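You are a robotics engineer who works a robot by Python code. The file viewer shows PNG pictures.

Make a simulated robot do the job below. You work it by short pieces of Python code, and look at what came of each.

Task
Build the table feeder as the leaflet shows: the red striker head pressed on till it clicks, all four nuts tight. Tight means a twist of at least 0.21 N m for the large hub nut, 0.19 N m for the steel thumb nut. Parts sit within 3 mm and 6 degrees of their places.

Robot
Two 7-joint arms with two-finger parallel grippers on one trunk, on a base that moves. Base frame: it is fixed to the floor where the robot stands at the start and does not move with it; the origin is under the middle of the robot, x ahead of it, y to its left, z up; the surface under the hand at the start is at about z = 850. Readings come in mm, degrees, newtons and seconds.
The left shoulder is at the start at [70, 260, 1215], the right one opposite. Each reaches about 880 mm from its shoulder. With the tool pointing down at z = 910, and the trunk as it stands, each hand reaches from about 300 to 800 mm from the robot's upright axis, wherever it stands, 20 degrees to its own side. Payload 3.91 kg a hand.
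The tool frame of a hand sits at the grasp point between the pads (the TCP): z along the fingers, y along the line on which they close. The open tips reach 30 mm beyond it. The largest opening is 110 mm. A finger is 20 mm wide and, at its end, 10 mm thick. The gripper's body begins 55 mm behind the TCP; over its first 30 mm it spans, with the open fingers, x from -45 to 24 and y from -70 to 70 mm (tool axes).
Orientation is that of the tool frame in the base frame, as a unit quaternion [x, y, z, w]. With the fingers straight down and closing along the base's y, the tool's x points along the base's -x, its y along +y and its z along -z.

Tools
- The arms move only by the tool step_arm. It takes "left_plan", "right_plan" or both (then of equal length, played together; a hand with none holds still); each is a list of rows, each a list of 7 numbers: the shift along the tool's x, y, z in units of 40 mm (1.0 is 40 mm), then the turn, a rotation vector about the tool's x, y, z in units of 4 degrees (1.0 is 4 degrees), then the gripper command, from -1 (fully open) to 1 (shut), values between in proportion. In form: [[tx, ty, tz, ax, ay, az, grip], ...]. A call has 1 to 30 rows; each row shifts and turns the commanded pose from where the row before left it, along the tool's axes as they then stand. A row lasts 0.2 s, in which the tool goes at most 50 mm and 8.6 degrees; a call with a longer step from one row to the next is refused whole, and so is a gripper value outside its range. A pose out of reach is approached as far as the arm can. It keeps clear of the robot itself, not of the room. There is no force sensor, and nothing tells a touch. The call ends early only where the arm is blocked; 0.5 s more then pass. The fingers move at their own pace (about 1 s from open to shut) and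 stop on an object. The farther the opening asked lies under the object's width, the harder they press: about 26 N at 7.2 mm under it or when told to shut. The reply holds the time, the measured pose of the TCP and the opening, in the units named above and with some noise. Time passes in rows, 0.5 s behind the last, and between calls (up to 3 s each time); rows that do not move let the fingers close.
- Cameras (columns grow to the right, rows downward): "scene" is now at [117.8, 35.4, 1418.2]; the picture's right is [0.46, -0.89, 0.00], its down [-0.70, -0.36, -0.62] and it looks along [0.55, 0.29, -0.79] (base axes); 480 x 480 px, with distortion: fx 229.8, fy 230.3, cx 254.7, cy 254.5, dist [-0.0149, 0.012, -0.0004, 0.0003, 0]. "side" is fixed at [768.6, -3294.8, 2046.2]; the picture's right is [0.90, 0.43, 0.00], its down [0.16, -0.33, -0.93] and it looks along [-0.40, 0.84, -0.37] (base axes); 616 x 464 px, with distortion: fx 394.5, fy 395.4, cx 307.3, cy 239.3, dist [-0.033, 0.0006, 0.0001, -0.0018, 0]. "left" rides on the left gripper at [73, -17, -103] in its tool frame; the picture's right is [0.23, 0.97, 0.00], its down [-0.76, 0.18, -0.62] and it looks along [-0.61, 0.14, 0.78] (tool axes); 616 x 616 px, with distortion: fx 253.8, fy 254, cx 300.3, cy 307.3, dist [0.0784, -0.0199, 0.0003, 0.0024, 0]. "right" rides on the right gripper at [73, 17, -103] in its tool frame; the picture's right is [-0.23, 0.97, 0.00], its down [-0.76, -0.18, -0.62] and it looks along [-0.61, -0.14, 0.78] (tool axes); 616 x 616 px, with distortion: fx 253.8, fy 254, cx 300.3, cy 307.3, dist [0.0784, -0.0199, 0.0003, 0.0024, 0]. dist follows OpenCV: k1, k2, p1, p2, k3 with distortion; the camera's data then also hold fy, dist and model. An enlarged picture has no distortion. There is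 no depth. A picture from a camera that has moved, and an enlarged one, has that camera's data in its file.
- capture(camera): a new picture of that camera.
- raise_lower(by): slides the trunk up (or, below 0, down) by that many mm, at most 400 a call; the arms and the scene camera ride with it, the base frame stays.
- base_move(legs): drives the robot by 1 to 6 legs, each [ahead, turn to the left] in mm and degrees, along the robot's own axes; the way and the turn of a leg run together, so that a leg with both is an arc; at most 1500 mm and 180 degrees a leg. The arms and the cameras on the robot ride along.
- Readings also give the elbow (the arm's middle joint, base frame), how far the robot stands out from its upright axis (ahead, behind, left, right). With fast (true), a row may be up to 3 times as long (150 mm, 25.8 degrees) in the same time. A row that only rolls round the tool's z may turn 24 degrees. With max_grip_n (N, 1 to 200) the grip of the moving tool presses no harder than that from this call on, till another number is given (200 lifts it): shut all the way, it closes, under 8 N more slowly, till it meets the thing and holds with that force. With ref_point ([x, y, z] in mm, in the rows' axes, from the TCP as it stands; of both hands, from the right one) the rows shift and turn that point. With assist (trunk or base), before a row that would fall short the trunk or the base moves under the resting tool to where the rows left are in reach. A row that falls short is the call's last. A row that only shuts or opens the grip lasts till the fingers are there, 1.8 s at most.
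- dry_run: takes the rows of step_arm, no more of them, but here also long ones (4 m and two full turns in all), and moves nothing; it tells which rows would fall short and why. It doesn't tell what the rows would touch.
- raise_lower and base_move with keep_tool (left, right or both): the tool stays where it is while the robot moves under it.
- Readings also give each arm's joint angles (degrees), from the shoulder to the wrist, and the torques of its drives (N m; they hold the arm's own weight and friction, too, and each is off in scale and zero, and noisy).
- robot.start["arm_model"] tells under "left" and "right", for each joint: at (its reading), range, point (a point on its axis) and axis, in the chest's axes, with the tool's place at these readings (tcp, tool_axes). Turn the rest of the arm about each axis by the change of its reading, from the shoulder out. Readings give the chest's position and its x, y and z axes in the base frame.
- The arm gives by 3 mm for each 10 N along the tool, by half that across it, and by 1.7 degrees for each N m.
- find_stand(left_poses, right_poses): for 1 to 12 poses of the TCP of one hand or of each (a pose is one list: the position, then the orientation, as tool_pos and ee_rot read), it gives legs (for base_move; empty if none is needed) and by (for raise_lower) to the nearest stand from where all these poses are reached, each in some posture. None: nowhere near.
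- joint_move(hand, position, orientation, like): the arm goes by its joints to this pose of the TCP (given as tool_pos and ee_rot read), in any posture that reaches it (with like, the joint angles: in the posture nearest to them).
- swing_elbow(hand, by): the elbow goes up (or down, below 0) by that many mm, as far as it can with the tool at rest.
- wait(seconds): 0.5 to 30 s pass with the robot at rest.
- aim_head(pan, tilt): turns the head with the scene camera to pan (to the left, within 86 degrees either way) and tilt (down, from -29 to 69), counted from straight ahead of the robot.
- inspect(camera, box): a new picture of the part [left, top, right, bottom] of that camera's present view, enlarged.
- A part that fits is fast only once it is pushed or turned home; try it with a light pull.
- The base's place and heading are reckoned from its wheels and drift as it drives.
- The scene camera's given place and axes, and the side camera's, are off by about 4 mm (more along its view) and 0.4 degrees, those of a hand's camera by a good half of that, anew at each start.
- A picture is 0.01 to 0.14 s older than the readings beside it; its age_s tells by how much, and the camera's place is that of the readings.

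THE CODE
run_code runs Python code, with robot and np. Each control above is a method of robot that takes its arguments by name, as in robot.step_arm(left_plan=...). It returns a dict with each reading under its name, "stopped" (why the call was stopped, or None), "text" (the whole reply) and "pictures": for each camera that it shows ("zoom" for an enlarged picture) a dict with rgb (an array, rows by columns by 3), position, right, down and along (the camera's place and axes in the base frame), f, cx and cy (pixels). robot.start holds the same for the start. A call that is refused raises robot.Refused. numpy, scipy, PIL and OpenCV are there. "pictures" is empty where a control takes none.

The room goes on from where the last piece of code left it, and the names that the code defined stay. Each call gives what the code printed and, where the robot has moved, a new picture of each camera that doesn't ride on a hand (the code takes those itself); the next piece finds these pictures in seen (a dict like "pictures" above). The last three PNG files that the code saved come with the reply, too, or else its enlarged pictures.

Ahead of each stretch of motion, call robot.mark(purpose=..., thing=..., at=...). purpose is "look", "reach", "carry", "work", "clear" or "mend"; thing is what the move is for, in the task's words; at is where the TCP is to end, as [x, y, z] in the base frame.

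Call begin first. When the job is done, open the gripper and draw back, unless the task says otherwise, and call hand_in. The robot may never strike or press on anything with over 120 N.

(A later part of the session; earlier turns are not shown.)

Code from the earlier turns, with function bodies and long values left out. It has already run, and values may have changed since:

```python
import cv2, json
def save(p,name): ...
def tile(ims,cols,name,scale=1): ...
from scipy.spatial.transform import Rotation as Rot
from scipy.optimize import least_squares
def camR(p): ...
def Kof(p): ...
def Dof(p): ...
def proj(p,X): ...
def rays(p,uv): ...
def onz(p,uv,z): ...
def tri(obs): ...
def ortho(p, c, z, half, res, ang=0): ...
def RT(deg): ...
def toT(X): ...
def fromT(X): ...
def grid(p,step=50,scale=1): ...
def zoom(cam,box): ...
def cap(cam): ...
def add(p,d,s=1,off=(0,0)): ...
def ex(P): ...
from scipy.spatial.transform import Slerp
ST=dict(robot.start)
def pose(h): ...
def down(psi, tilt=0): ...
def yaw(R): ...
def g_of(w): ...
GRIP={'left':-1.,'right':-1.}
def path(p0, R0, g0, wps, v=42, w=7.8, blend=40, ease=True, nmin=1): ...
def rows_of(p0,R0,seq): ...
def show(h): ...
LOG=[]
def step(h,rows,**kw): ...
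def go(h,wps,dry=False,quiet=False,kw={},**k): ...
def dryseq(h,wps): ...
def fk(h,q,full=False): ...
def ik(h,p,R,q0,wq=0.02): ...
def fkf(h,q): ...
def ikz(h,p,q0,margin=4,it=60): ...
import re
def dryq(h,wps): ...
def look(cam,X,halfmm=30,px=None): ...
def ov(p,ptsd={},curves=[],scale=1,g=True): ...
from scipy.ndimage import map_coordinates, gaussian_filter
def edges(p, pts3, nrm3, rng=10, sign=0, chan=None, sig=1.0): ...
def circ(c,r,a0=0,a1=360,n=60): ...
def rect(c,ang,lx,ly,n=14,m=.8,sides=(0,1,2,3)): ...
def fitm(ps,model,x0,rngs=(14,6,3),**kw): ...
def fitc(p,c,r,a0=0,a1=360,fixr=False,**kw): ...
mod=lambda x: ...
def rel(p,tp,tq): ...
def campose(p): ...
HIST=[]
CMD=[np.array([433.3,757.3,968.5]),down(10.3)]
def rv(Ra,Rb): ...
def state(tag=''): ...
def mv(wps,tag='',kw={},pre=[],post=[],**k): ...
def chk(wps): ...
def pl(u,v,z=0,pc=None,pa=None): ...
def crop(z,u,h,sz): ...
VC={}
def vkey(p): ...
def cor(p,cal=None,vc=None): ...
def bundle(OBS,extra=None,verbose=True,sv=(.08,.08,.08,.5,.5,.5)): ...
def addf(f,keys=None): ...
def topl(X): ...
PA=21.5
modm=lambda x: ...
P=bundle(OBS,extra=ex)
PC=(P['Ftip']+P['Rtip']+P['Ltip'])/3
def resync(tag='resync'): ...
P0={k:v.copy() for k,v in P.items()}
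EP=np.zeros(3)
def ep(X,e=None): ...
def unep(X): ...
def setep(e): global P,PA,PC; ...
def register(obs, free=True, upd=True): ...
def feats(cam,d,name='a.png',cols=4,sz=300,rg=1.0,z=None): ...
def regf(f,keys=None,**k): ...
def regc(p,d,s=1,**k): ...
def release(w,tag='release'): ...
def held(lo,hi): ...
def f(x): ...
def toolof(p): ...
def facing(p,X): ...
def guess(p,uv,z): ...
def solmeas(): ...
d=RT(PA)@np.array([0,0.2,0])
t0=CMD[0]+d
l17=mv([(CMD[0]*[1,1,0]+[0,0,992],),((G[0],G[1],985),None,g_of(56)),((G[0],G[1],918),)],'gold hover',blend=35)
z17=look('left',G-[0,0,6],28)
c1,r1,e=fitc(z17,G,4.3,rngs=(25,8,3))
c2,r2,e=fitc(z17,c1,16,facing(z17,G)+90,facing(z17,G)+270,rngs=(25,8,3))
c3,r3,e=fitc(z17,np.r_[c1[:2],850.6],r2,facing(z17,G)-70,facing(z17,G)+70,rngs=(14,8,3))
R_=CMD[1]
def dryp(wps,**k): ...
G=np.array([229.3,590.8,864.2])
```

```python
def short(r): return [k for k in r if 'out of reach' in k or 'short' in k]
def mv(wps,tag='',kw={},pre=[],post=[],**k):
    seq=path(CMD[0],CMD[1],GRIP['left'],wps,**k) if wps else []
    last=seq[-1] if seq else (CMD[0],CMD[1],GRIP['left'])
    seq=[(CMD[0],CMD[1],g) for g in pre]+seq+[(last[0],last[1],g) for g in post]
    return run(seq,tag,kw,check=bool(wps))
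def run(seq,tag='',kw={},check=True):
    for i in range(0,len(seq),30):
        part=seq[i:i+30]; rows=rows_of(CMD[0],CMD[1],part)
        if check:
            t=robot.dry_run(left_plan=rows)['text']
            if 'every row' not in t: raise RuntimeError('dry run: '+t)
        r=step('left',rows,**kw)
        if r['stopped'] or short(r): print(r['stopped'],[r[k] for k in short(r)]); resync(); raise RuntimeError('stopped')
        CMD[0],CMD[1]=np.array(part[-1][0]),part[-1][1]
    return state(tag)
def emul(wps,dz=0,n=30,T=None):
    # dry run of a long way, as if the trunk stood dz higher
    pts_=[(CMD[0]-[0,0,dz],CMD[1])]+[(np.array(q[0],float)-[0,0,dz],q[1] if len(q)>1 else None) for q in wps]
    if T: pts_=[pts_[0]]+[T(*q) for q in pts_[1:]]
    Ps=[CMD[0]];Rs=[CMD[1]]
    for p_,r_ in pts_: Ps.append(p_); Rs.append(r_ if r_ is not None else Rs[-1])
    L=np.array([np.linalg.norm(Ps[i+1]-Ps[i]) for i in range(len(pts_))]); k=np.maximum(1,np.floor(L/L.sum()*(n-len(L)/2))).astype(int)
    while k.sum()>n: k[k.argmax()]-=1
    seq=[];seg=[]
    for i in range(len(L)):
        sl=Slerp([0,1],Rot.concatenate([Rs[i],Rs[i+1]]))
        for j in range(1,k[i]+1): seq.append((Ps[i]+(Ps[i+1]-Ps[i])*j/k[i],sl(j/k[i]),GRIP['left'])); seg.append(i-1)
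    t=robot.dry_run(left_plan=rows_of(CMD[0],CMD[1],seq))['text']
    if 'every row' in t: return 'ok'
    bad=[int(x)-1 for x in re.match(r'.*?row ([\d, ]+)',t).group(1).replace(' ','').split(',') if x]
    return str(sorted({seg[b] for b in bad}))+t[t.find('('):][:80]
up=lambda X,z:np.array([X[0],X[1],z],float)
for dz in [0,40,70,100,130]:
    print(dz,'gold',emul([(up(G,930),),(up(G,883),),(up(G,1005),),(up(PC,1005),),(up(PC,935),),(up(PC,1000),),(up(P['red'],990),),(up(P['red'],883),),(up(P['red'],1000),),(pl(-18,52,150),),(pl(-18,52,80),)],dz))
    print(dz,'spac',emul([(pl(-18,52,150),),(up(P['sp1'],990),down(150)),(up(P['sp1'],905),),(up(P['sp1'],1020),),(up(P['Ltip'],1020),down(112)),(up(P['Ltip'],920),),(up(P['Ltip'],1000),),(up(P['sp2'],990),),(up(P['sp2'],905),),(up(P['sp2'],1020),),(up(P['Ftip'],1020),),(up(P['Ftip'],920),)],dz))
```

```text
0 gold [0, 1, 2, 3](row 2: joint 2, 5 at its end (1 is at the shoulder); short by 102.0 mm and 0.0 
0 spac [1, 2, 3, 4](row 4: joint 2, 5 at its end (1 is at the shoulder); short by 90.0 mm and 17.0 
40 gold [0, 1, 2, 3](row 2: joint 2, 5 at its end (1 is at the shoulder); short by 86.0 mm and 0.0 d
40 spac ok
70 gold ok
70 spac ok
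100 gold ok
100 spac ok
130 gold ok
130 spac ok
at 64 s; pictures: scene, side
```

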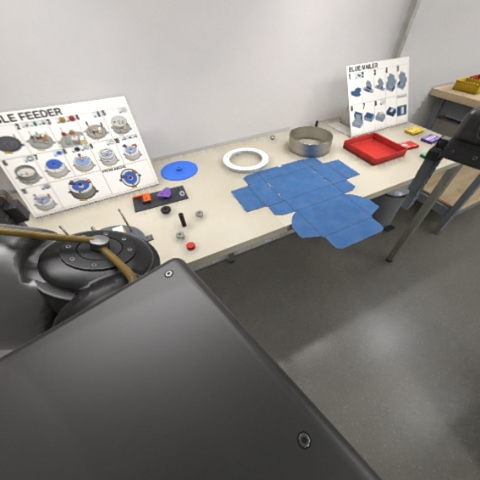

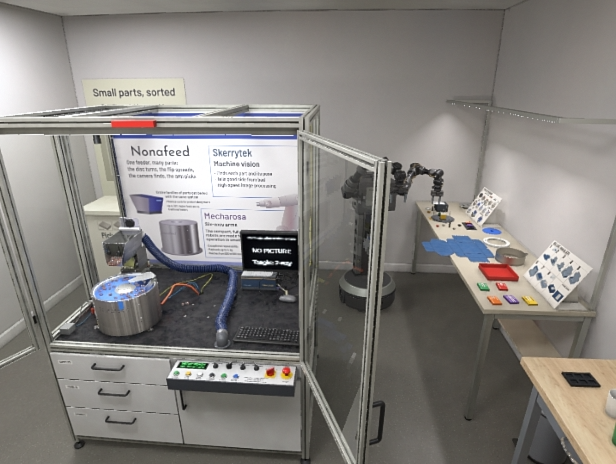

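```python
robot.mark(purpose='reach',thing='gold collar',at=[G[0],G[1],883.5])
ST.update(robot.raise_lower(by=95,keep_tool='left')); resync()
l17=mv([(up(G,950),down(112),g_of(56)),(up(G,912),)],'gold hover',blend=25)
z17=look('left',G-[0,0,6],28)
c1,r1,e=fitc(z17,G,4.3,rngs=(25,8,3)); print('hole',c1,r1,e)
c2,r2,e=fitc(z17,c1,15.5,rngs=(10,5,3)); print('rim',c2,r2,e)
c3,r3,e=fitc(z17,np.r_[c1[:2],850.6],16,facing(z17,G)-70,facing(z17,G)+70,rngs=(14,8,3),fixr=True); print('foot',c3,r3,e)
print(toolof(z17)[0])
tile([grid(l17),ov(z17,{},[circ(c1,r1)[0],circ(c2,r2)[0],circ(c3,r3)[0]])],2,'a.png')
```

```text
robot [-212.4, 108.2, -53.2] T [-158.  179.] stop None
resync t 66.7 cmd [295.4 535.8 990.3] 112.2 | read-cmd [ 0.5 -0.2  0.5] [0.01 0.02 0.  ] | cam-cmd [-0.5  0.2  1.3] [-0.01 -0.02 -0.  ] | w 49.6 
    q [79.3, 143.6, -93.9, 111.1, -77.7, 4.3, 43.4] tq [-12.06, 3.45, 7.47, -0.08, -0.22, 0.05, -0.01] chest z 1256.0
gold hover t 68.6 cmd [229.3 590.8 912. ] 112.0 | read-cmd [-2.3  0.3  1. ] [ 0.03 -0.16  0.17] | cam-cmd [-1.5  0.6  1.6] [-0.12 -0.24  0.11] | w 55.5 
    q [64.0, 142.4, -125.6, 107.4, -35.2, 6.4, 36.8] tq [-12.88, 7.63, 4.0, -0.85, -0.15, 0.09, -0.12] chest z 1256.0
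hole [229.24  591.553 864.2  ] 4.361996607449677 (0.01, 60)
rim [229.234 591.554 864.2  ] 15.45068722203797 (0.24, 60)
foot [228.985 591.794 850.6  ] 16 (0.4, 49)
[227.804 591.368 913.613]
at 69 s; pictures: scene, side, a.png
```

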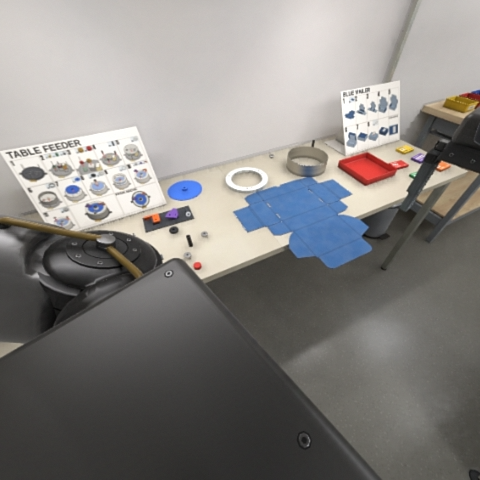

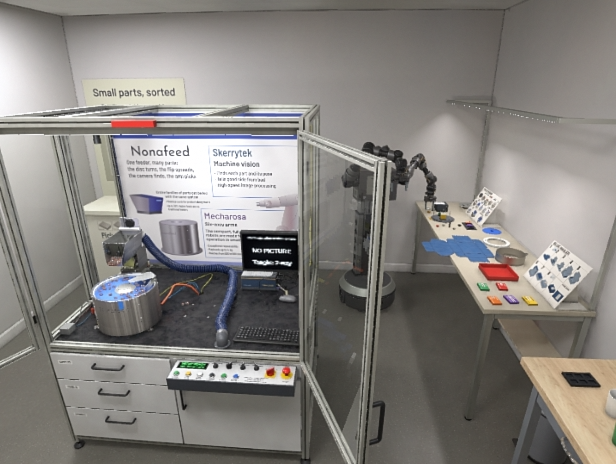

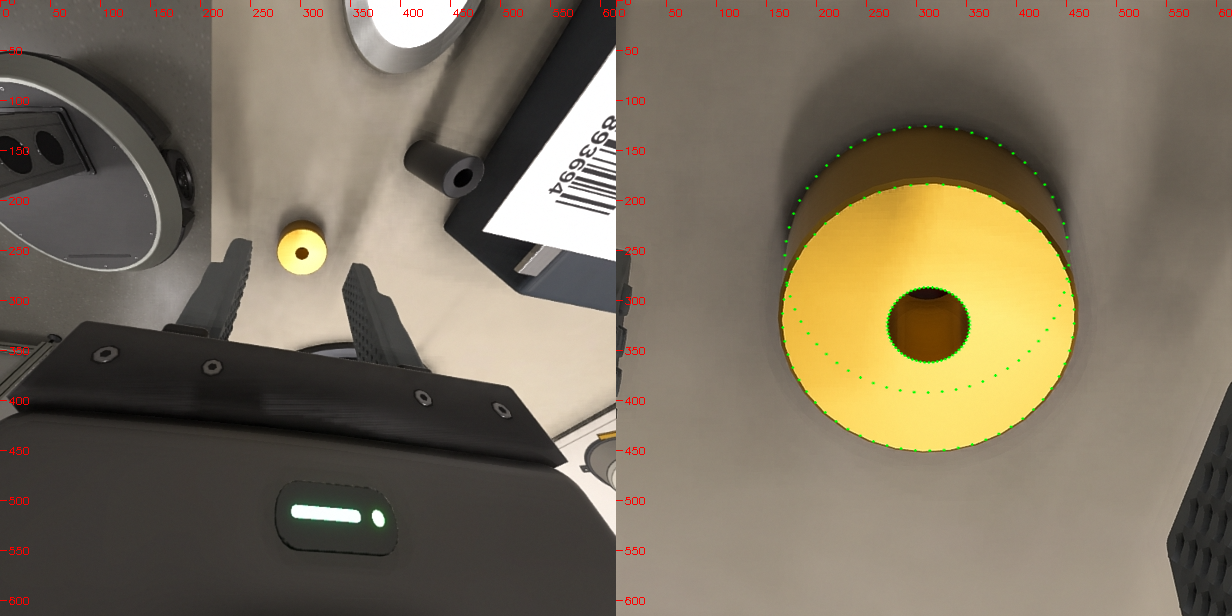

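```python
f17=feats('left',dict(sp1=(P['sp1'],3.36)),rg=2,name=None)
mv([(CMD[0]+[1.4,.2,883.6-CMD[0][2]],None,g_of(48))],'grip gold',v=16,post=[1]); held(29,33)
zg=look('left',G,25)
tg=pl(.4,-.3,0)
robot.mark(purpose='carry',thing='gold collar',at=[tg[0],tg[1],936])
l18=mv([(up(CMD[0],1015),),(up(tg,1050),),(up(tg,1031),)],'gold over shaft',blend=40)
save(grid(l18,50,1.5),'b.png')
f18=feats('left',dict(Ltip=(P['Ltip'],2.0,dict(fixr=True)),Ftip=(P['Ftip'],2.0,dict(fixr=True)),Rtip=(P['Rtip'],2.0,dict(fixr=True)),shaft=(pl(.4,-.3,97.3),2.9),sol=(pl(-18,52,58.2),1.75)),rg=1.5)
```

```text
sp1 [252.02 667.89 899.27] d [-0.61  1.72] r 2.78 (0.59, 40)
grip gold t 70.5 cmd [230.7 591.  883.6] 112.0 | read-cmd [-0.3  0.8  1.1] [-0.22 -0.13  0.17] | cam-cmd [-0.8 -1.1  1.1] [-0.05 -0.17  0.14] | w 30.5 
    q [68.2, 140.2, -129.8, 104.7, -34.1, 4.6, 36.0] tq [-13.05, 6.18, 4.25, -0.89, -0.09, -0.03, -0.11] chest z 1256.0
gold over shaft t 73.2 cmd [ 384.6  448.4 1031. ] 112.0 | read-cmd [ 0.1 -0.9  1.2] [-0.22 -0.13  0.17] | cam-cmd [-0.7 -0.6  1.4] [-0.13 -0.14  0.17] | w 30.5 
    q [18.2, 134.2, -84.6, 115.1, -23.1, 18.9, 71.7] tq [-1.85, 18.9, 2.59, -2.23, -0.06, 0.06, -0.15] chest z 1255.6
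Ltip [395.98 534.47 950.67] d [0.01 0.76] r 2.00 (0.04, 60)
Ftip [303.91 416.38 950.67] d [-0.52  0.17] r 2.00 (0.59, 42)
Rtip [451.97 396.58 950.67] d [0.01 0.9 ] r 2.00 (0.59, 36)
shaft [384.58 448.77 947.97] d [-0.02  0.37] r 2.98 (0.02, 60)
sol [347.99 490.42 908.87] d [0.1  0.46] r 1.78 (0.3, 57)
at 73 s; pictures: scene, side, b.png, a.png
```

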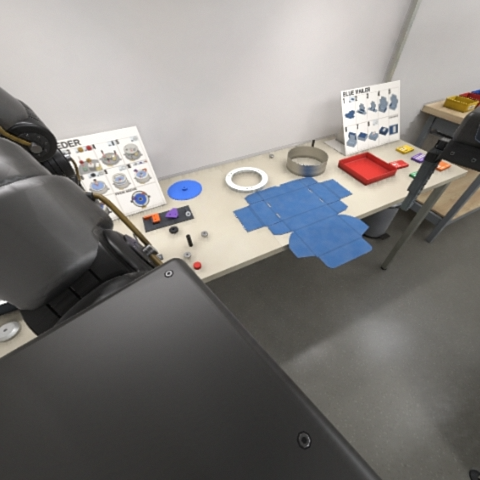

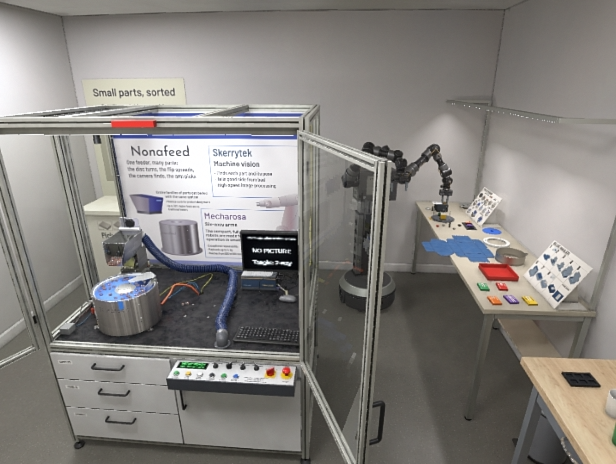

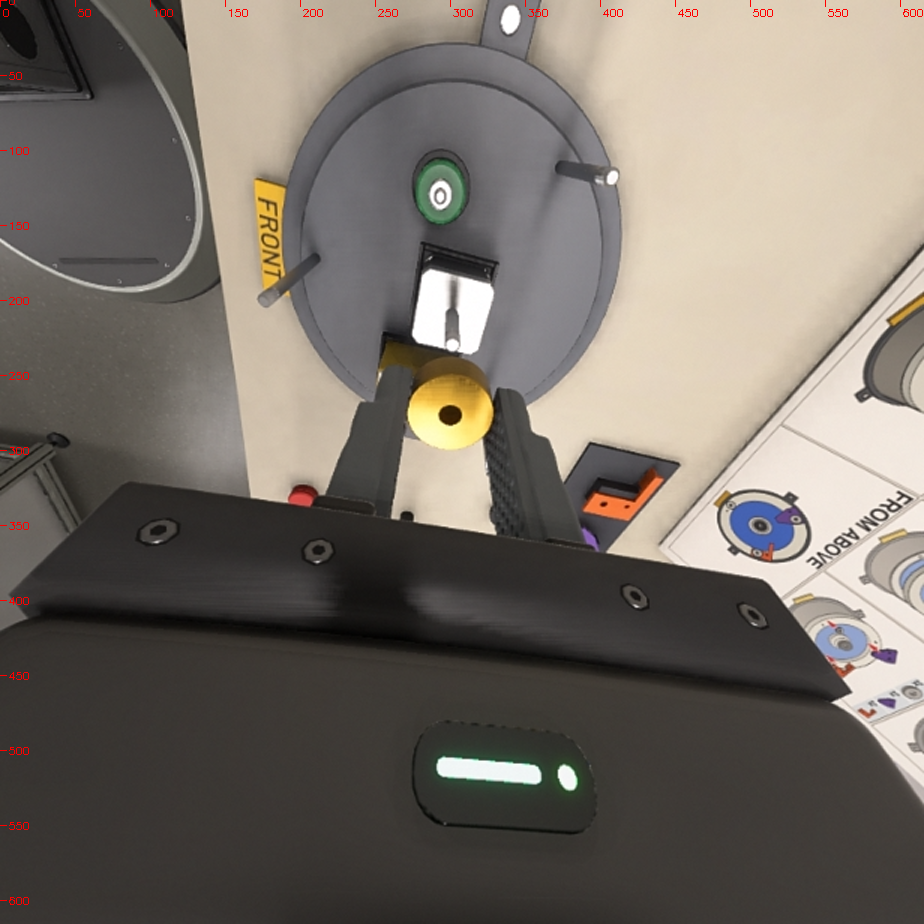

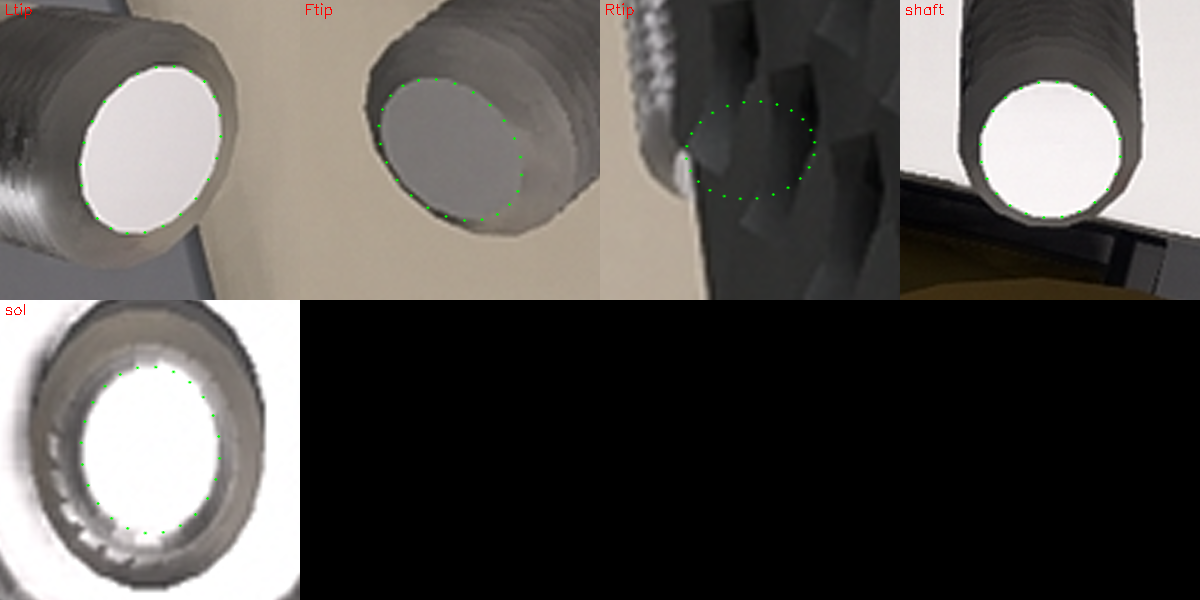

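```python
f18.update(feats('left',dict(Lscrew=(P['Lscrew'],4.0),oH=(P['oH'],3.4),oh=(P['oh'],2.4)),rg=1.5))
def reg(f,keys,free=False):
    # view correction only (frame fixed) unless free
    key=vkey(f[keys[0]][0]); obs=[(f[k][0],P0[k],f[k][1]) for k in keys]
    def g(x):
        vc={key:x[1:]}; e=EP+[0,0,x[0]]; r=[(proj(cor(p,None,vc),ep(X,e))[0]-uv)*min(1,1600/p['f'])/.8 for p,X,uv in obs]
        return np.r_[np.concatenate(r),x[1:]/[.07,.07,.1,1,1,.9],x[0]/.001]
    s=least_squares(g,np.zeros(7),loss='soft_l1',f_scale=2); VC[key]=s.x[1:]
    print('view',np.round(s.x[1:],2),'res',np.round(np.linalg.norm(s.fun[:2*len(obs)].reshape(-1,2),axis=1)*.8,1))
def at(f,k,z=None): return onz(cor(f[k][0]),f[k][1],f[k][2][2] if z is None else z)[0]
reg(f18,['Ltip','Ftip','Lscrew','oH','oh'])
print('shaft',topl(at(f18,'shaft')),'sol',topl(at(f18,'sol')))
def fit3(p,c,r,a0=0,a1=360,**kw):
    x,e=fitm(p,lambda x:circ(x,r,a0,a1),c,**kw); return x,e
tp,tR=toolof(l18); zh=look('left',tp+tR.apply([0,0,19.5]),22)
ch,rh,e=fitc(zh,tp+tR.apply([0,0,20]),4.36,rngs=(25,8,3))
x,e=fit3(zh,ch,15.455,rngs=(10,5,3)); print('gold',topl(x),e,'tool',tR.inv().apply(x-tp))
ch,rh,e=fitc(zh,x,4.36,rngs=(5,3)); print('bore',topl(ch),rh)
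cb,rb,e=fitc(zh,x-[0,0,13.7],16,facing(zh,x)-60,facing(zh,x)+60,rngs=(8,3),fixr=True); print('foot',topl(cb),e)
save(ov(zh,{},[circ(x,15.455)[0],circ(ch,rh)[0],circ(cb,16)[0]],1.5),'b.png')
```

```text
Lscrew [339.54 558.54 857.39] d [-0.41  0.81] r 4.04 (0.43, 58)
oH [610.48 379.65 871.17] d [0.51 0.03] r 3.41 (0.03, 60)
oh [630.61 389.84 871.08] d [0.63 0.07] r 2.41 (0.04, 60)
view [-0.   -0.02  0.02  0.3  -0.61 -0.96] res [0.2 0.4 0.6 0.3 0.3]
shaft [ 0.504 -0.276 97.3  ] sol [-17.66   51.765  58.2  ]
gold [ -0.481  -1.071 160.634] (0.25, 50) tool [ 0.269 -0.08  20.177]
bore [ -0.476  -1.08  160.634] 4.367547601550323
foot [ -0.612  -0.754 146.934] (0.28, 60)
at 73 s; pictures: a.png, b.png
```

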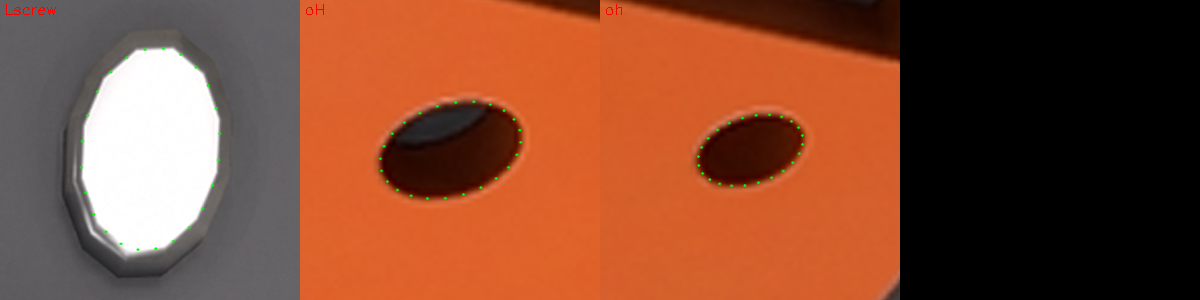

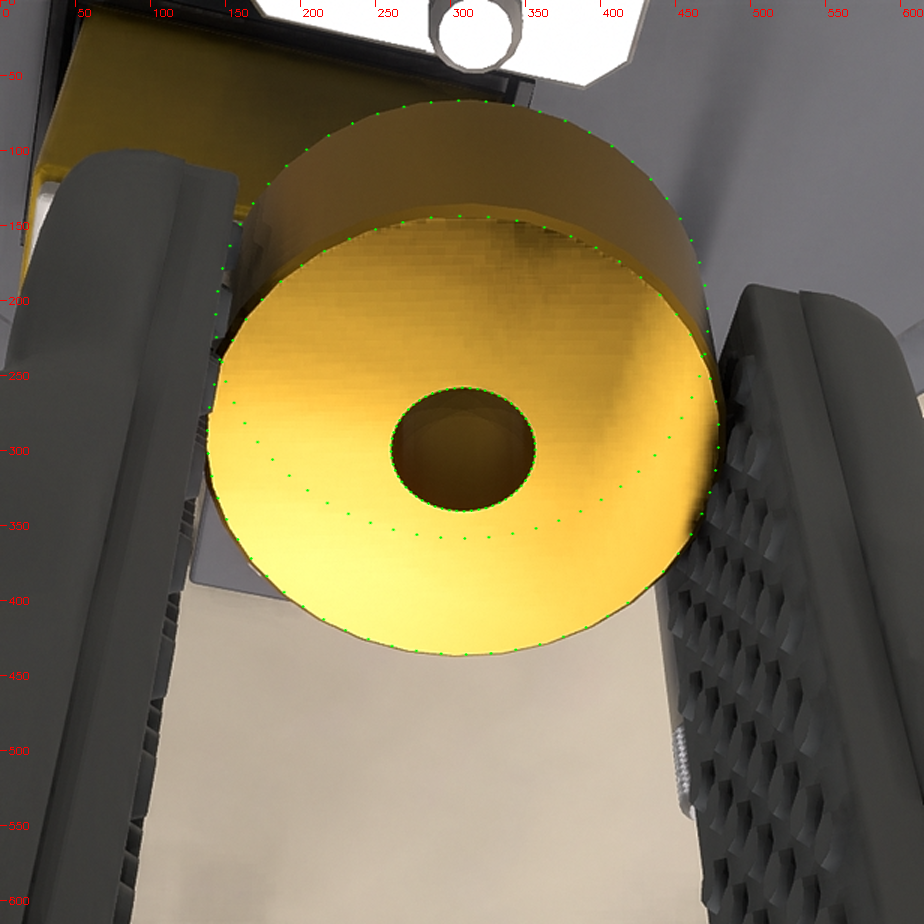

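```python
P0['shaft']=unep(at(f18,'shaft')); P0['soltip']=unep(at(f18,'sol')); setep(EP.copy())
def zerr(): h=HIST[-1]; return (h['cam'][0][2]+h['read'][0][2])/2-h['cmd'][0][2]
t0=CMD[0]+RT(PA)@np.array([1.0,.7,0])
mv([(t0-[0,0,20],),(t0-[0,0,44],)],'near shaft',v=24,blend=5) if False else None
seq=path(CMD[0],CMD[1],1,[(t0-[0,0,18],),(t0-[0,0,44],)],v=20,blend=5,ease=False)+[(t0-[0,0,z],CMD[1],1) for z in (48,51,53.5,55.5)]
l19=run(seq,'gold started')
print('zerr',zerr())
if zerr()<3:
    l19=mv([(t0-[0,0,94.6],)],'gold down',v=14); print('zerr',zerr())
z19=look('left',CMD[0]-[0,0,25],35); save(grid(z19,50,1.5),'b.png')
```

```text
gold started t 75.0 cmd [385.3 449.4 975.5] 112.0 | read-cmd [-0.7  0.9  0.5] [-0.29 -0.22  0.27] | cam-cmd [-0.7  0.3  0.7] [ 0.02 -0.22  0.16] | w 30.5 
    q [20.0, 126.8, -88.9, 113.2, -21.2, 12.8, 71.3] tq [-2.23, 19.09, 2.68, -1.7, -0.18, -0.02, -0.06] chest z 1255.6
zerr 0.6207442008415001
gold down t 76.2 cmd [385.3 449.4 936.4] 112.0 | read-cmd [0.2 1.5 2.5] [-0.19 -0.28  0.17] | cam-cmd [-1.3  0.6  1.9] [-0.07 -0.27  0.08] | w 30.5 
    q [21.1, 121.5, -92.0, 110.9, -19.4, 9.5, 71.1] tq [-1.31, 18.37, 2.07, -1.84, -0.19, 0.0, -0.08] chest z 1255.7
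zerr 2.1867130551914897
at 76 s; pictures: scene, side, b.png
```

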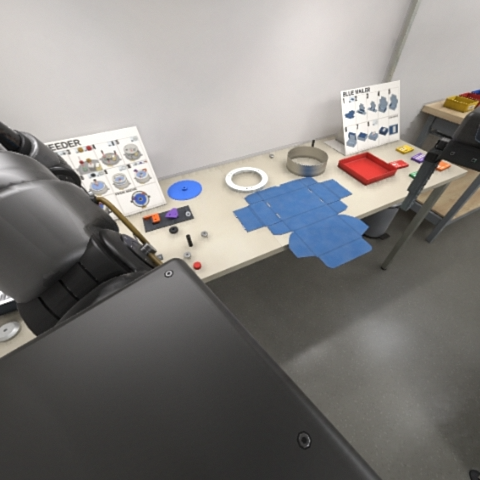

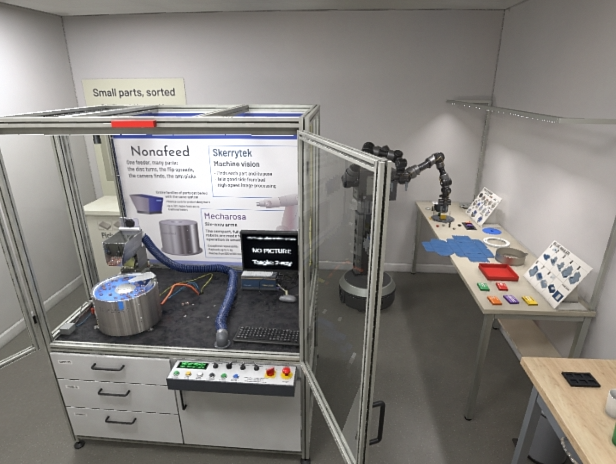

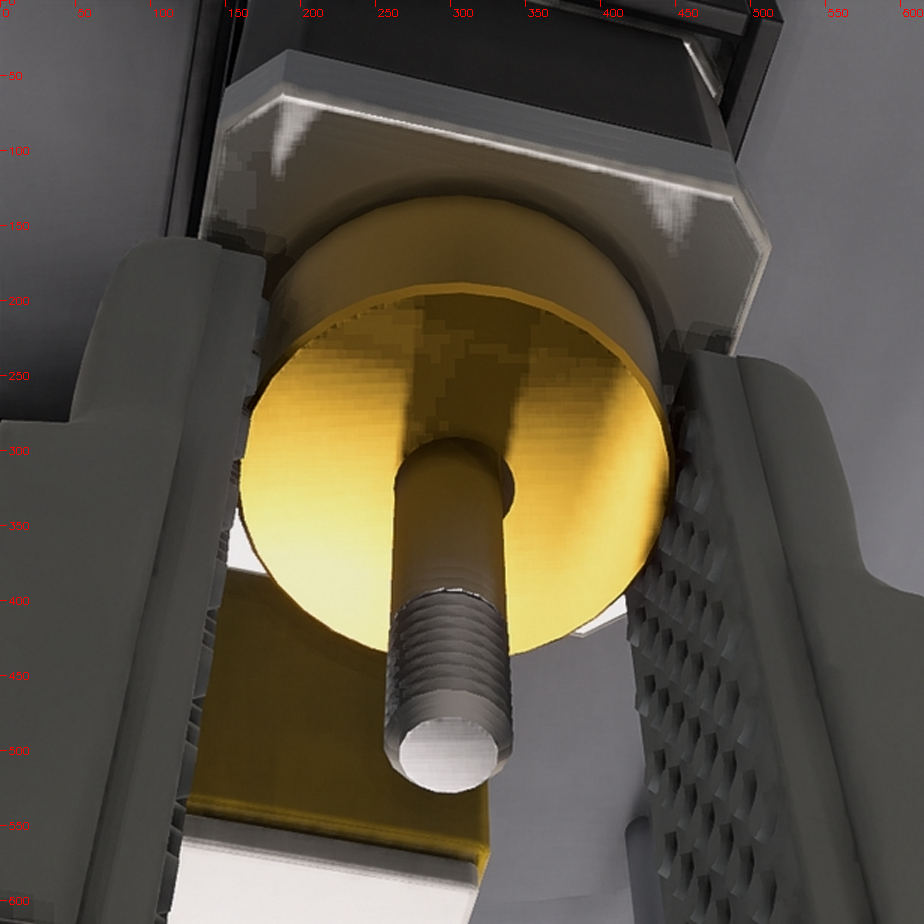

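```python
robot.mark(purpose='clear',thing='gold collar',at=[385,449,1000])
release(44)
Rd=P['red']; print(Rd)
robot.mark(purpose='reach',thing='red striker head',at=[Rd[0],Rd[1],883])
l20=mv([(up(CMD[0],1000),),(up(Rd+[0,25,0],995),None,g_of(46)),(up(Rd,945),),(up(Rd,912),)],'red hover',blend=30)
z20=look('left',Rd-[0,0,4],22); save(grid(z20,50,1.5),'b.png')
f20=feats('left',dict(nut1=(P['nut1'],3.36),sp2=(P['sp2'],3.36)),rg=2)
```

```text
release t 76.8 cmd [385.3 449.4 936.4] 112.0 | read-cmd [-0.9  1.2  0.6] [-0.22 -0.13  0.27] | cam-cmd [-1.3  1.4  1.8] [-0.06 -0.19  0.22] | w 44.8 
    q [21.1, 121.5, -92.2, 111.1, -19.3, 9.3, 71.1] tq [-0.9, 18.76, 2.32, -1.27, 0.0, 0.04, -0.14] chest z 1255.6
[377.226 206.979 860.773]
red hover t 79.4 cmd [377.2 207.  912. ] 112.0 | read-cmd [-0.9  0.9  2.1] [-0.29 -0.22  0.27] | cam-cmd [-2.2  0.4  2.5] [-0.3  -0.24  0.19] | w 45.8 
    q [-15.9, 106.6, -23.8, 126.0, -47.6, -8.4, 107.1] tq [7.56, 17.29, 4.66, 1.04, -0.01, -0.02, -0.12] chest z 1255.4
nut1 [421.73 242.97 863.26] d [-2.03 -0.14] r 3.37 (0.07, 60)
sp2 [476.78 237.12 899.27] d [-0.23 -0.25] r 5.14 (0.55, 25)
at 79 s; pictures: scene, side, b.png, a.png
```

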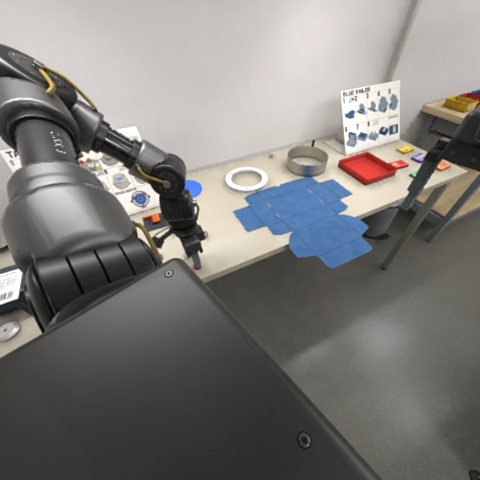

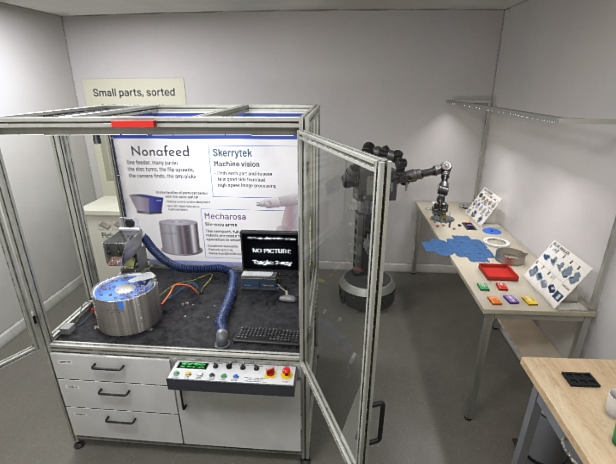

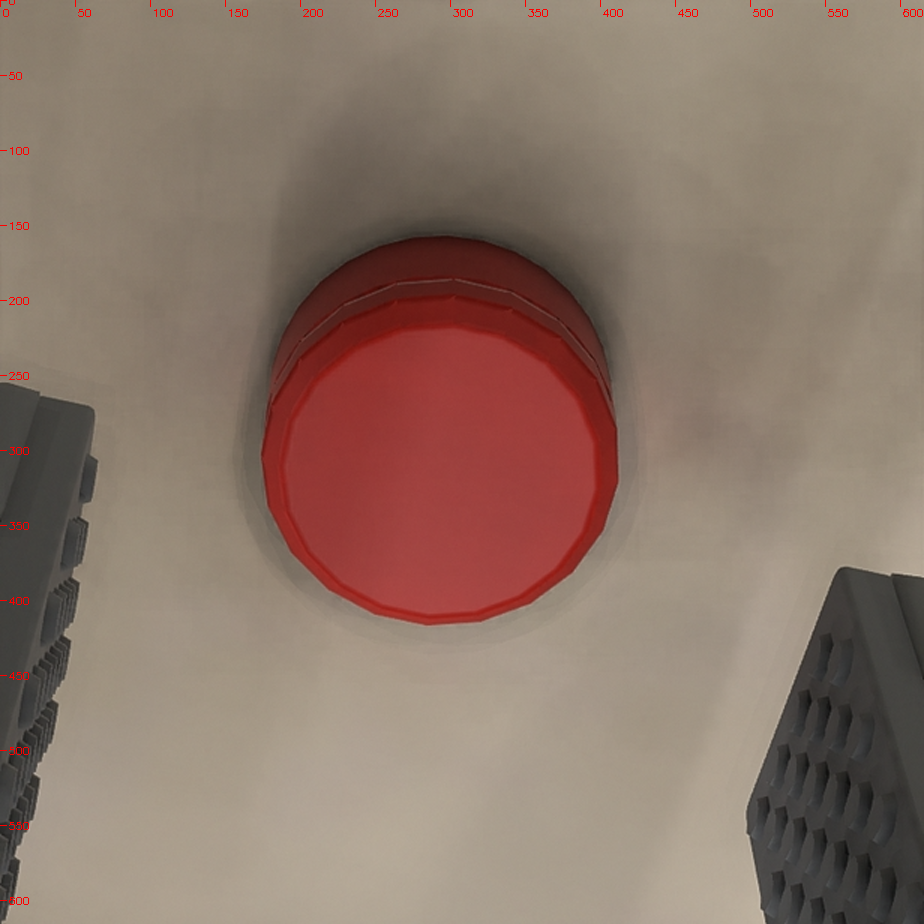

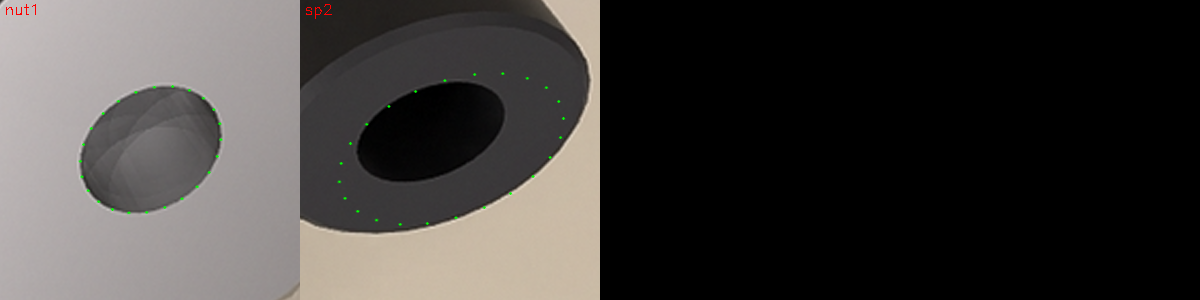

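```python
fa=facing(z20,Rd); RC=[2,-1,-1]
cf,rf,e=fitc(z20,np.r_[guess(z20,[293,316],861.5)[:2],850.6],13,fa-75,fa+75,rngs=(12,5,3),sign=1); print('foot',cf,rf,e)
for zz in [860,861,862]:
    cr,rr,e=fitc(z20,np.r_[cf[:2],zz],13,fa+80,fa+280,rngs=(10,5,3),chan=RC,sign=-1); print('far rim',cr,rr,e)
    ct,rt,e=fitc(z20,guess(z20,[293,314],zz),11.3,rngs=(4,3)); print('top',ct,rt,e)
print(toolof(z20)[0])
save(ov(z20,{},[circ(cf,rf)[0],circ(cr,rr)[0],circ(ct,rt)[0]],1.5),'b.png')
```

```text
foot [375.032 207.172 850.6  ] 12.892573357840538 (0.14, 58)
far rim [375.424 206.585 860.   ] 12.880942670520191 (0.27, 60)
top [375.835 206.047 860.   ] 11.270599840117384 (0.35, 60)
far rim [375.14  206.986 861.   ] 12.794879280758048 (0.26, 60)
top [375.549 206.453 861.   ] 11.1978832800534 (0.35, 60)
far rim [374.855 207.388 862.   ] 12.711962807802548 (0.27, 60)
top [375.259 206.858 862.   ] 11.125549447949341 (0.32, 60)
[374.992 207.405 914.507]
at 79 s; pictures: b.png
```

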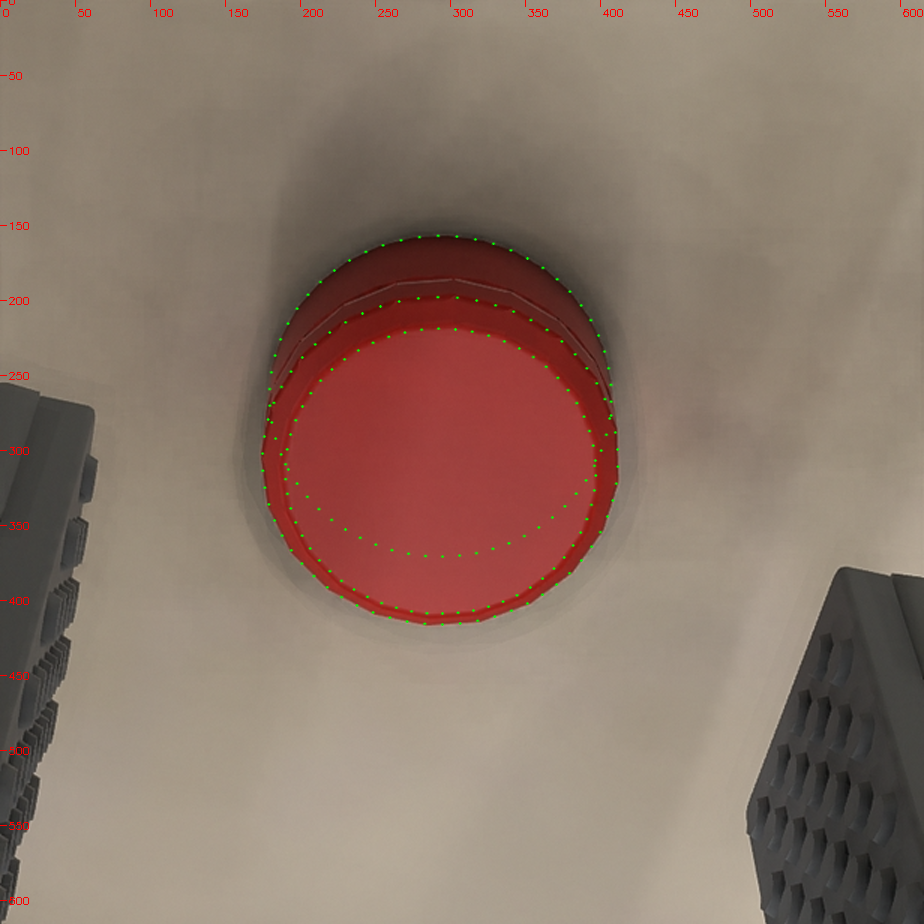

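```python
mv([(CMD[0]+[.1,-.3,881.4-CMD[0][2]],None,g_of(40))],'grip red',v=16,post=[1]); held(23,27)
tg=P['soltip']
robot.mark(purpose='carry',thing='red striker head',at=[tg[0],tg[1],934])
l21=mv([(up(CMD[0],1005),),(up(tg,1005),),(up(tg+[.6,-.3,0],976),)],'red over pin',blend=25)
save(grid(l21,50,1.5),'b.png')
f21=feats('left',dict(Ltip=(P['Ltip'],2.0,dict(fixr=True)),Ftip=(P['Ftip'],2.0,dict(fixr=True)),Lscrew=(P['Lscrew'],4.0),shaft=(P['shaft'],2.98),soltip=(P['soltip'],1.75)),rg=1.6)
```

```text
grip red t 81.3 cmd [377.3 206.7 881.4] 112.0 | read-cmd [-1.9  1.6  0.4] [-0.38 -0.16  0.27] | cam-cmd [-1.8  0.5  0.4] [-0.17 -0.1   0.21] | w 25.1 
    q [-21.0, 100.2, -18.4, 123.0, -50.5, -11.9, 104.6] tq [7.37, 17.25, 5.35, 1.4, -0.05, 0.08, -0.09] chest z 1255.4
red over pin t 84.2 cmd [348.9 489.6 976. ] 112.0 | read-cmd [-0.2  0.1  1.1] [-0.29 -0.22  0.27] | cam-cmd [-0.5 -1.3  0.8] [-0.27 -0.15  0.07] | w 25.1 
    q [28.2, 129.7, -99.7, 113.5, -20.8, 12.6, 64.3] tq [-3.92, 16.8, 2.61, -1.65, -0.05, 0.01, -0.09] chest z 1256.3
Ltip [395.08 532.67 950.67] d [-0.89 -1.04] r 2.00 (0.3, 37)
Ftip [303.96 416.15 950.67] d [-0.47 -0.06] r 2.00 (0.39, 25)
Lscrew [338.8  556.81 857.39] d [-1.15 -0.92] r 4.03 (0.55, 58)
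shaft [383.15 448.06 947.97] d [-1.54 -0.41] r 2.98 (0.02, 59)
soltip [348.14 489.42 908.87] d [-0.15 -0.44] r 2.13 (0.84, 26)
at 84 s; pictures: scene, side, b.png, a.png
```

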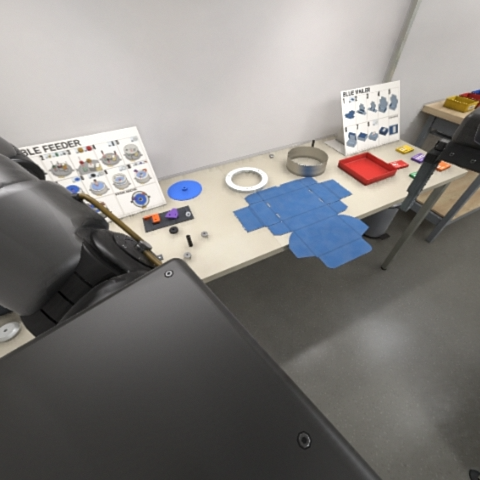

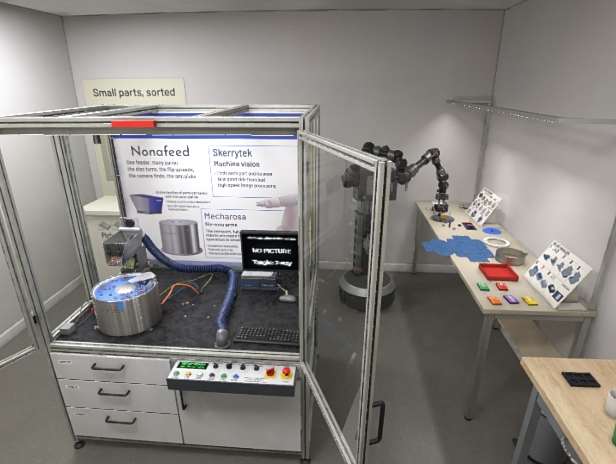

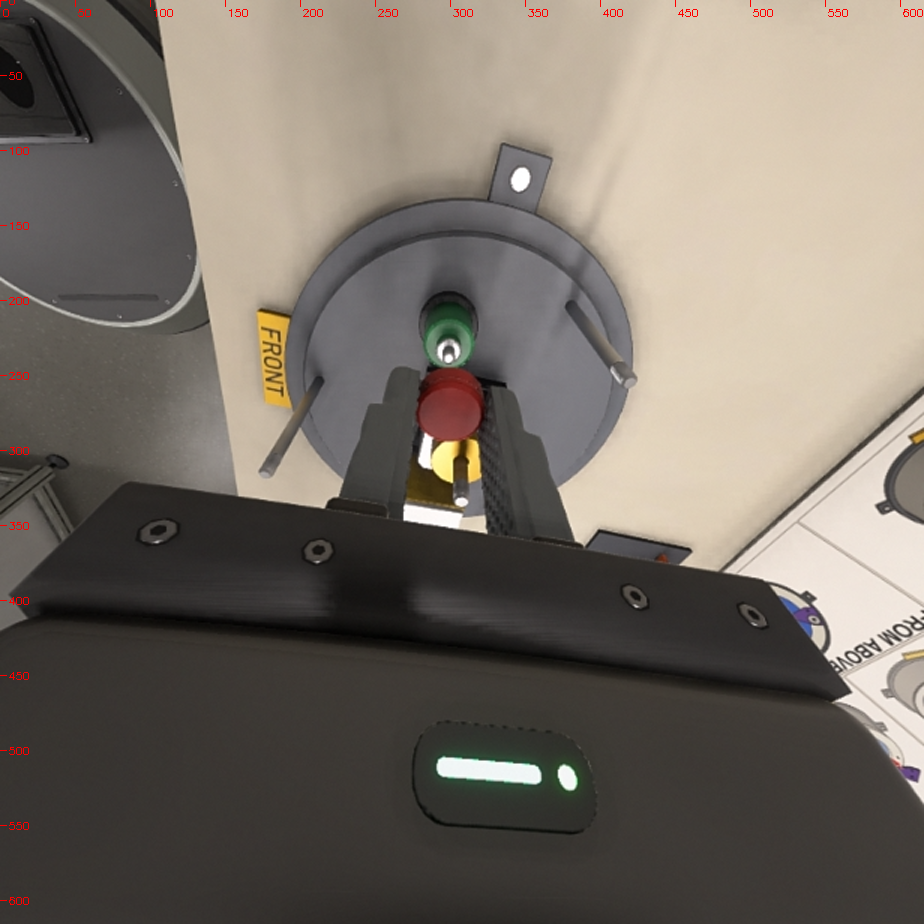

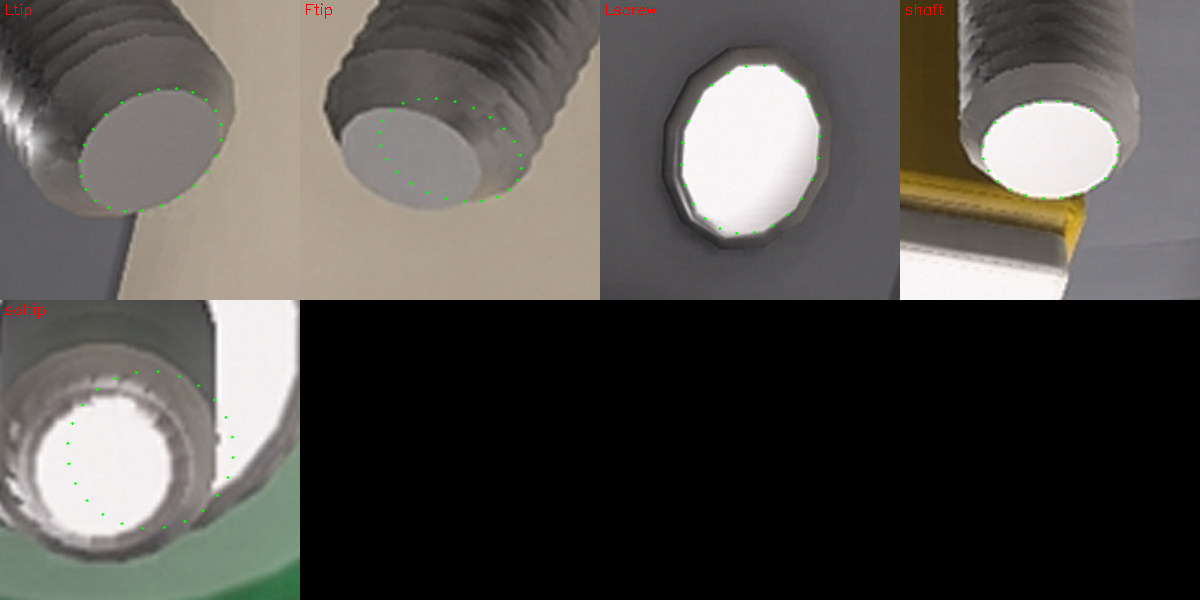

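```python
def coarse(p,X,r,rg=3.,a0=0,a1=360):
    pc=cor(p); im=gaussian_filter(p['rgb'].astype(float).mean(2),1.3); gy,gx=np.gradient(im)
    C,N=circ(X,r,a0,a1,48); u=proj(pc,C); t=proj(pc,C+.05*np.cross(N,[0,0,1.]))-u; t/=np.linalg.norm(t,axis=1)[:,None]; n=np.c_[-t[:,1],t[:,0]]
    u0=proj(pc,X)[0]; J=np.c_[proj(pc,X+[1,0,0])[0]-u0,proj(pc,X+[0,1,0])[0]-u0]; s=np.linalg.norm(J,axis=0).mean()
    d=np.arange(-rg,rg,min(1/s,.15)); D=np.array(np.meshgrid(d,d)).reshape(2,-1).T; Q=u[None]+(D@J.T)[:,None]
    GX=map_coordinates(gx,[Q[...,1],Q[...,0]],order=1); GY=map_coordinates(gy,[Q[...,1],Q[...,0]],order=1)
    gn=np.abs(GX*n[:,0]+GY*n[:,1]); gt=np.abs(GX*t[:,0]+GY*t[:,1])
    sc_=np.log1p(np.maximum(gn-1.5*gt,0)/.7).mean(1); k=sc_.argmax()
    return X+np.r_[D[k],0],sc_[k]
def feats(cam,d,name='a.png',cols=4,sz=300,rg=3.):
    out={};ims=[]
    for k,v in d.items():
        X,r=np.array(v[0],float),v[1]; kw=dict(v[2]) if len(v)>2 else {}
        zz=look(cam,X,r*1.5+rg+2); pc=cor(zz); s=np.linalg.norm(proj(pc,X+pc['right'])-proj(pc,X))
        try:
            c0,sc_=coarse(zz,X,r,rg,kw.get('a0',0),kw.get('a1',360))
            c,rr,e=fitc(zz,c0,r,rngs=(max(3,.25*s),2.5),**kw); out[k]=(zz,proj(pc,c)[0],c,rr)
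            print(k,np.round(c,2),'d',np.round(c-X,2)[:2],'r %.2f'%rr,e,'score %.2f'%sc_)
        except Exception as ex_: print(k,'fail',ex_); c,rr=X,r
        u=proj(pc,c)[0]; h=max(1.9*r*s,30)
        im=ov(crop(zz,u,h,sz),{},[circ(c,rr,n=24)[0]],g=False); cv2.putText(im,k,(4,14),0,.5,(255,0,0),1); ims.append(im)
    if name: tile(ims,cols,name)
    return out
FX=dict(fixr=True)
f21=feats('left',dict(Ltip=(P['Ltip'],1.98,FX),Ftip=(P['Ftip'],1.98,FX),Lscrew=(P['Lscrew'],4.0),shaft=(P['shaft'],2.98),soltip=(P['soltip'],1.75)))
reg(f21,['Ltip','Ftip','Lscrew'])
print('shaft',topl(at(f21,'shaft')),'sol',topl(at(f21,'soltip')))
tp,tR=toolof(l21); zh=look('left',tp+tR.apply([0,0,22]),22); fa=facing(zh,tp)
print('tool',topl(tp))
for dz in [19,19.7,20.4]:
    ct,rt,e=fitc(zh,tp+tR.apply([0,0,dz]),11.15,rngs=(10,4,3)); print(dz,'top',topl(ct),rt,e)
    cf,rf,e=fitc(zh,ct-[0,0,12],12.85,fa-60,fa+60,rngs=(8,4,3),fixr=True); print('   foot',topl(cf),rf,e)
save(ov(zh,{},[circ(cf,rf)[0],circ(ct,rt)[0]],1.5),'b.png')
```

```text
Ltip [395.08 532.63 950.67] d [-0.9  -1.09] r 1.98 (0.22, 53) score 2.23
Ftip [303.11 415.13 950.67] d [-1.32 -1.08] r 1.98 (0.02, 58) score 2.05
Lscrew [338.79 556.81 857.39] d [-1.15 -0.92] r 4.03 (0.32, 57) score 3.63
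shaft [383.15 448.06 947.97] d [-1.54 -0.41] r 2.98 (0.04, 58) score 3.76
soltip [347.45 488.33 908.87] d [-0.85 -1.53] r 1.77 (0.28, 57) score 3.34
view [-0.03 -0.01  0.07  1.2   0.99 -0.24] res [0.6 0.5 0.5]
shaft [ 0.404  0.596 97.3  ] sol [-17.567  51.192  58.2  ]
tool [-16.675  50.705 125.895]
19 top [-17.103  51.088 106.895] 11.33646230611621 (0.78, 39)
   foot [-17.031  51.506  94.895] 12.85 (0.26, 54)
19.7 top [-17.018  50.664 106.195] 11.39645657915084 (0.84, 40)
   foot [-16.964  51.2    94.195] 12.85 (0.25, 54)
20.4 top [-16.842  50.672 105.495] 11.077389865264593 (0.43, 57)
   foot [-16.893  50.893  93.495] 12.85 (0.23, 55)
at 84 s; pictures: a.png, b.png
```

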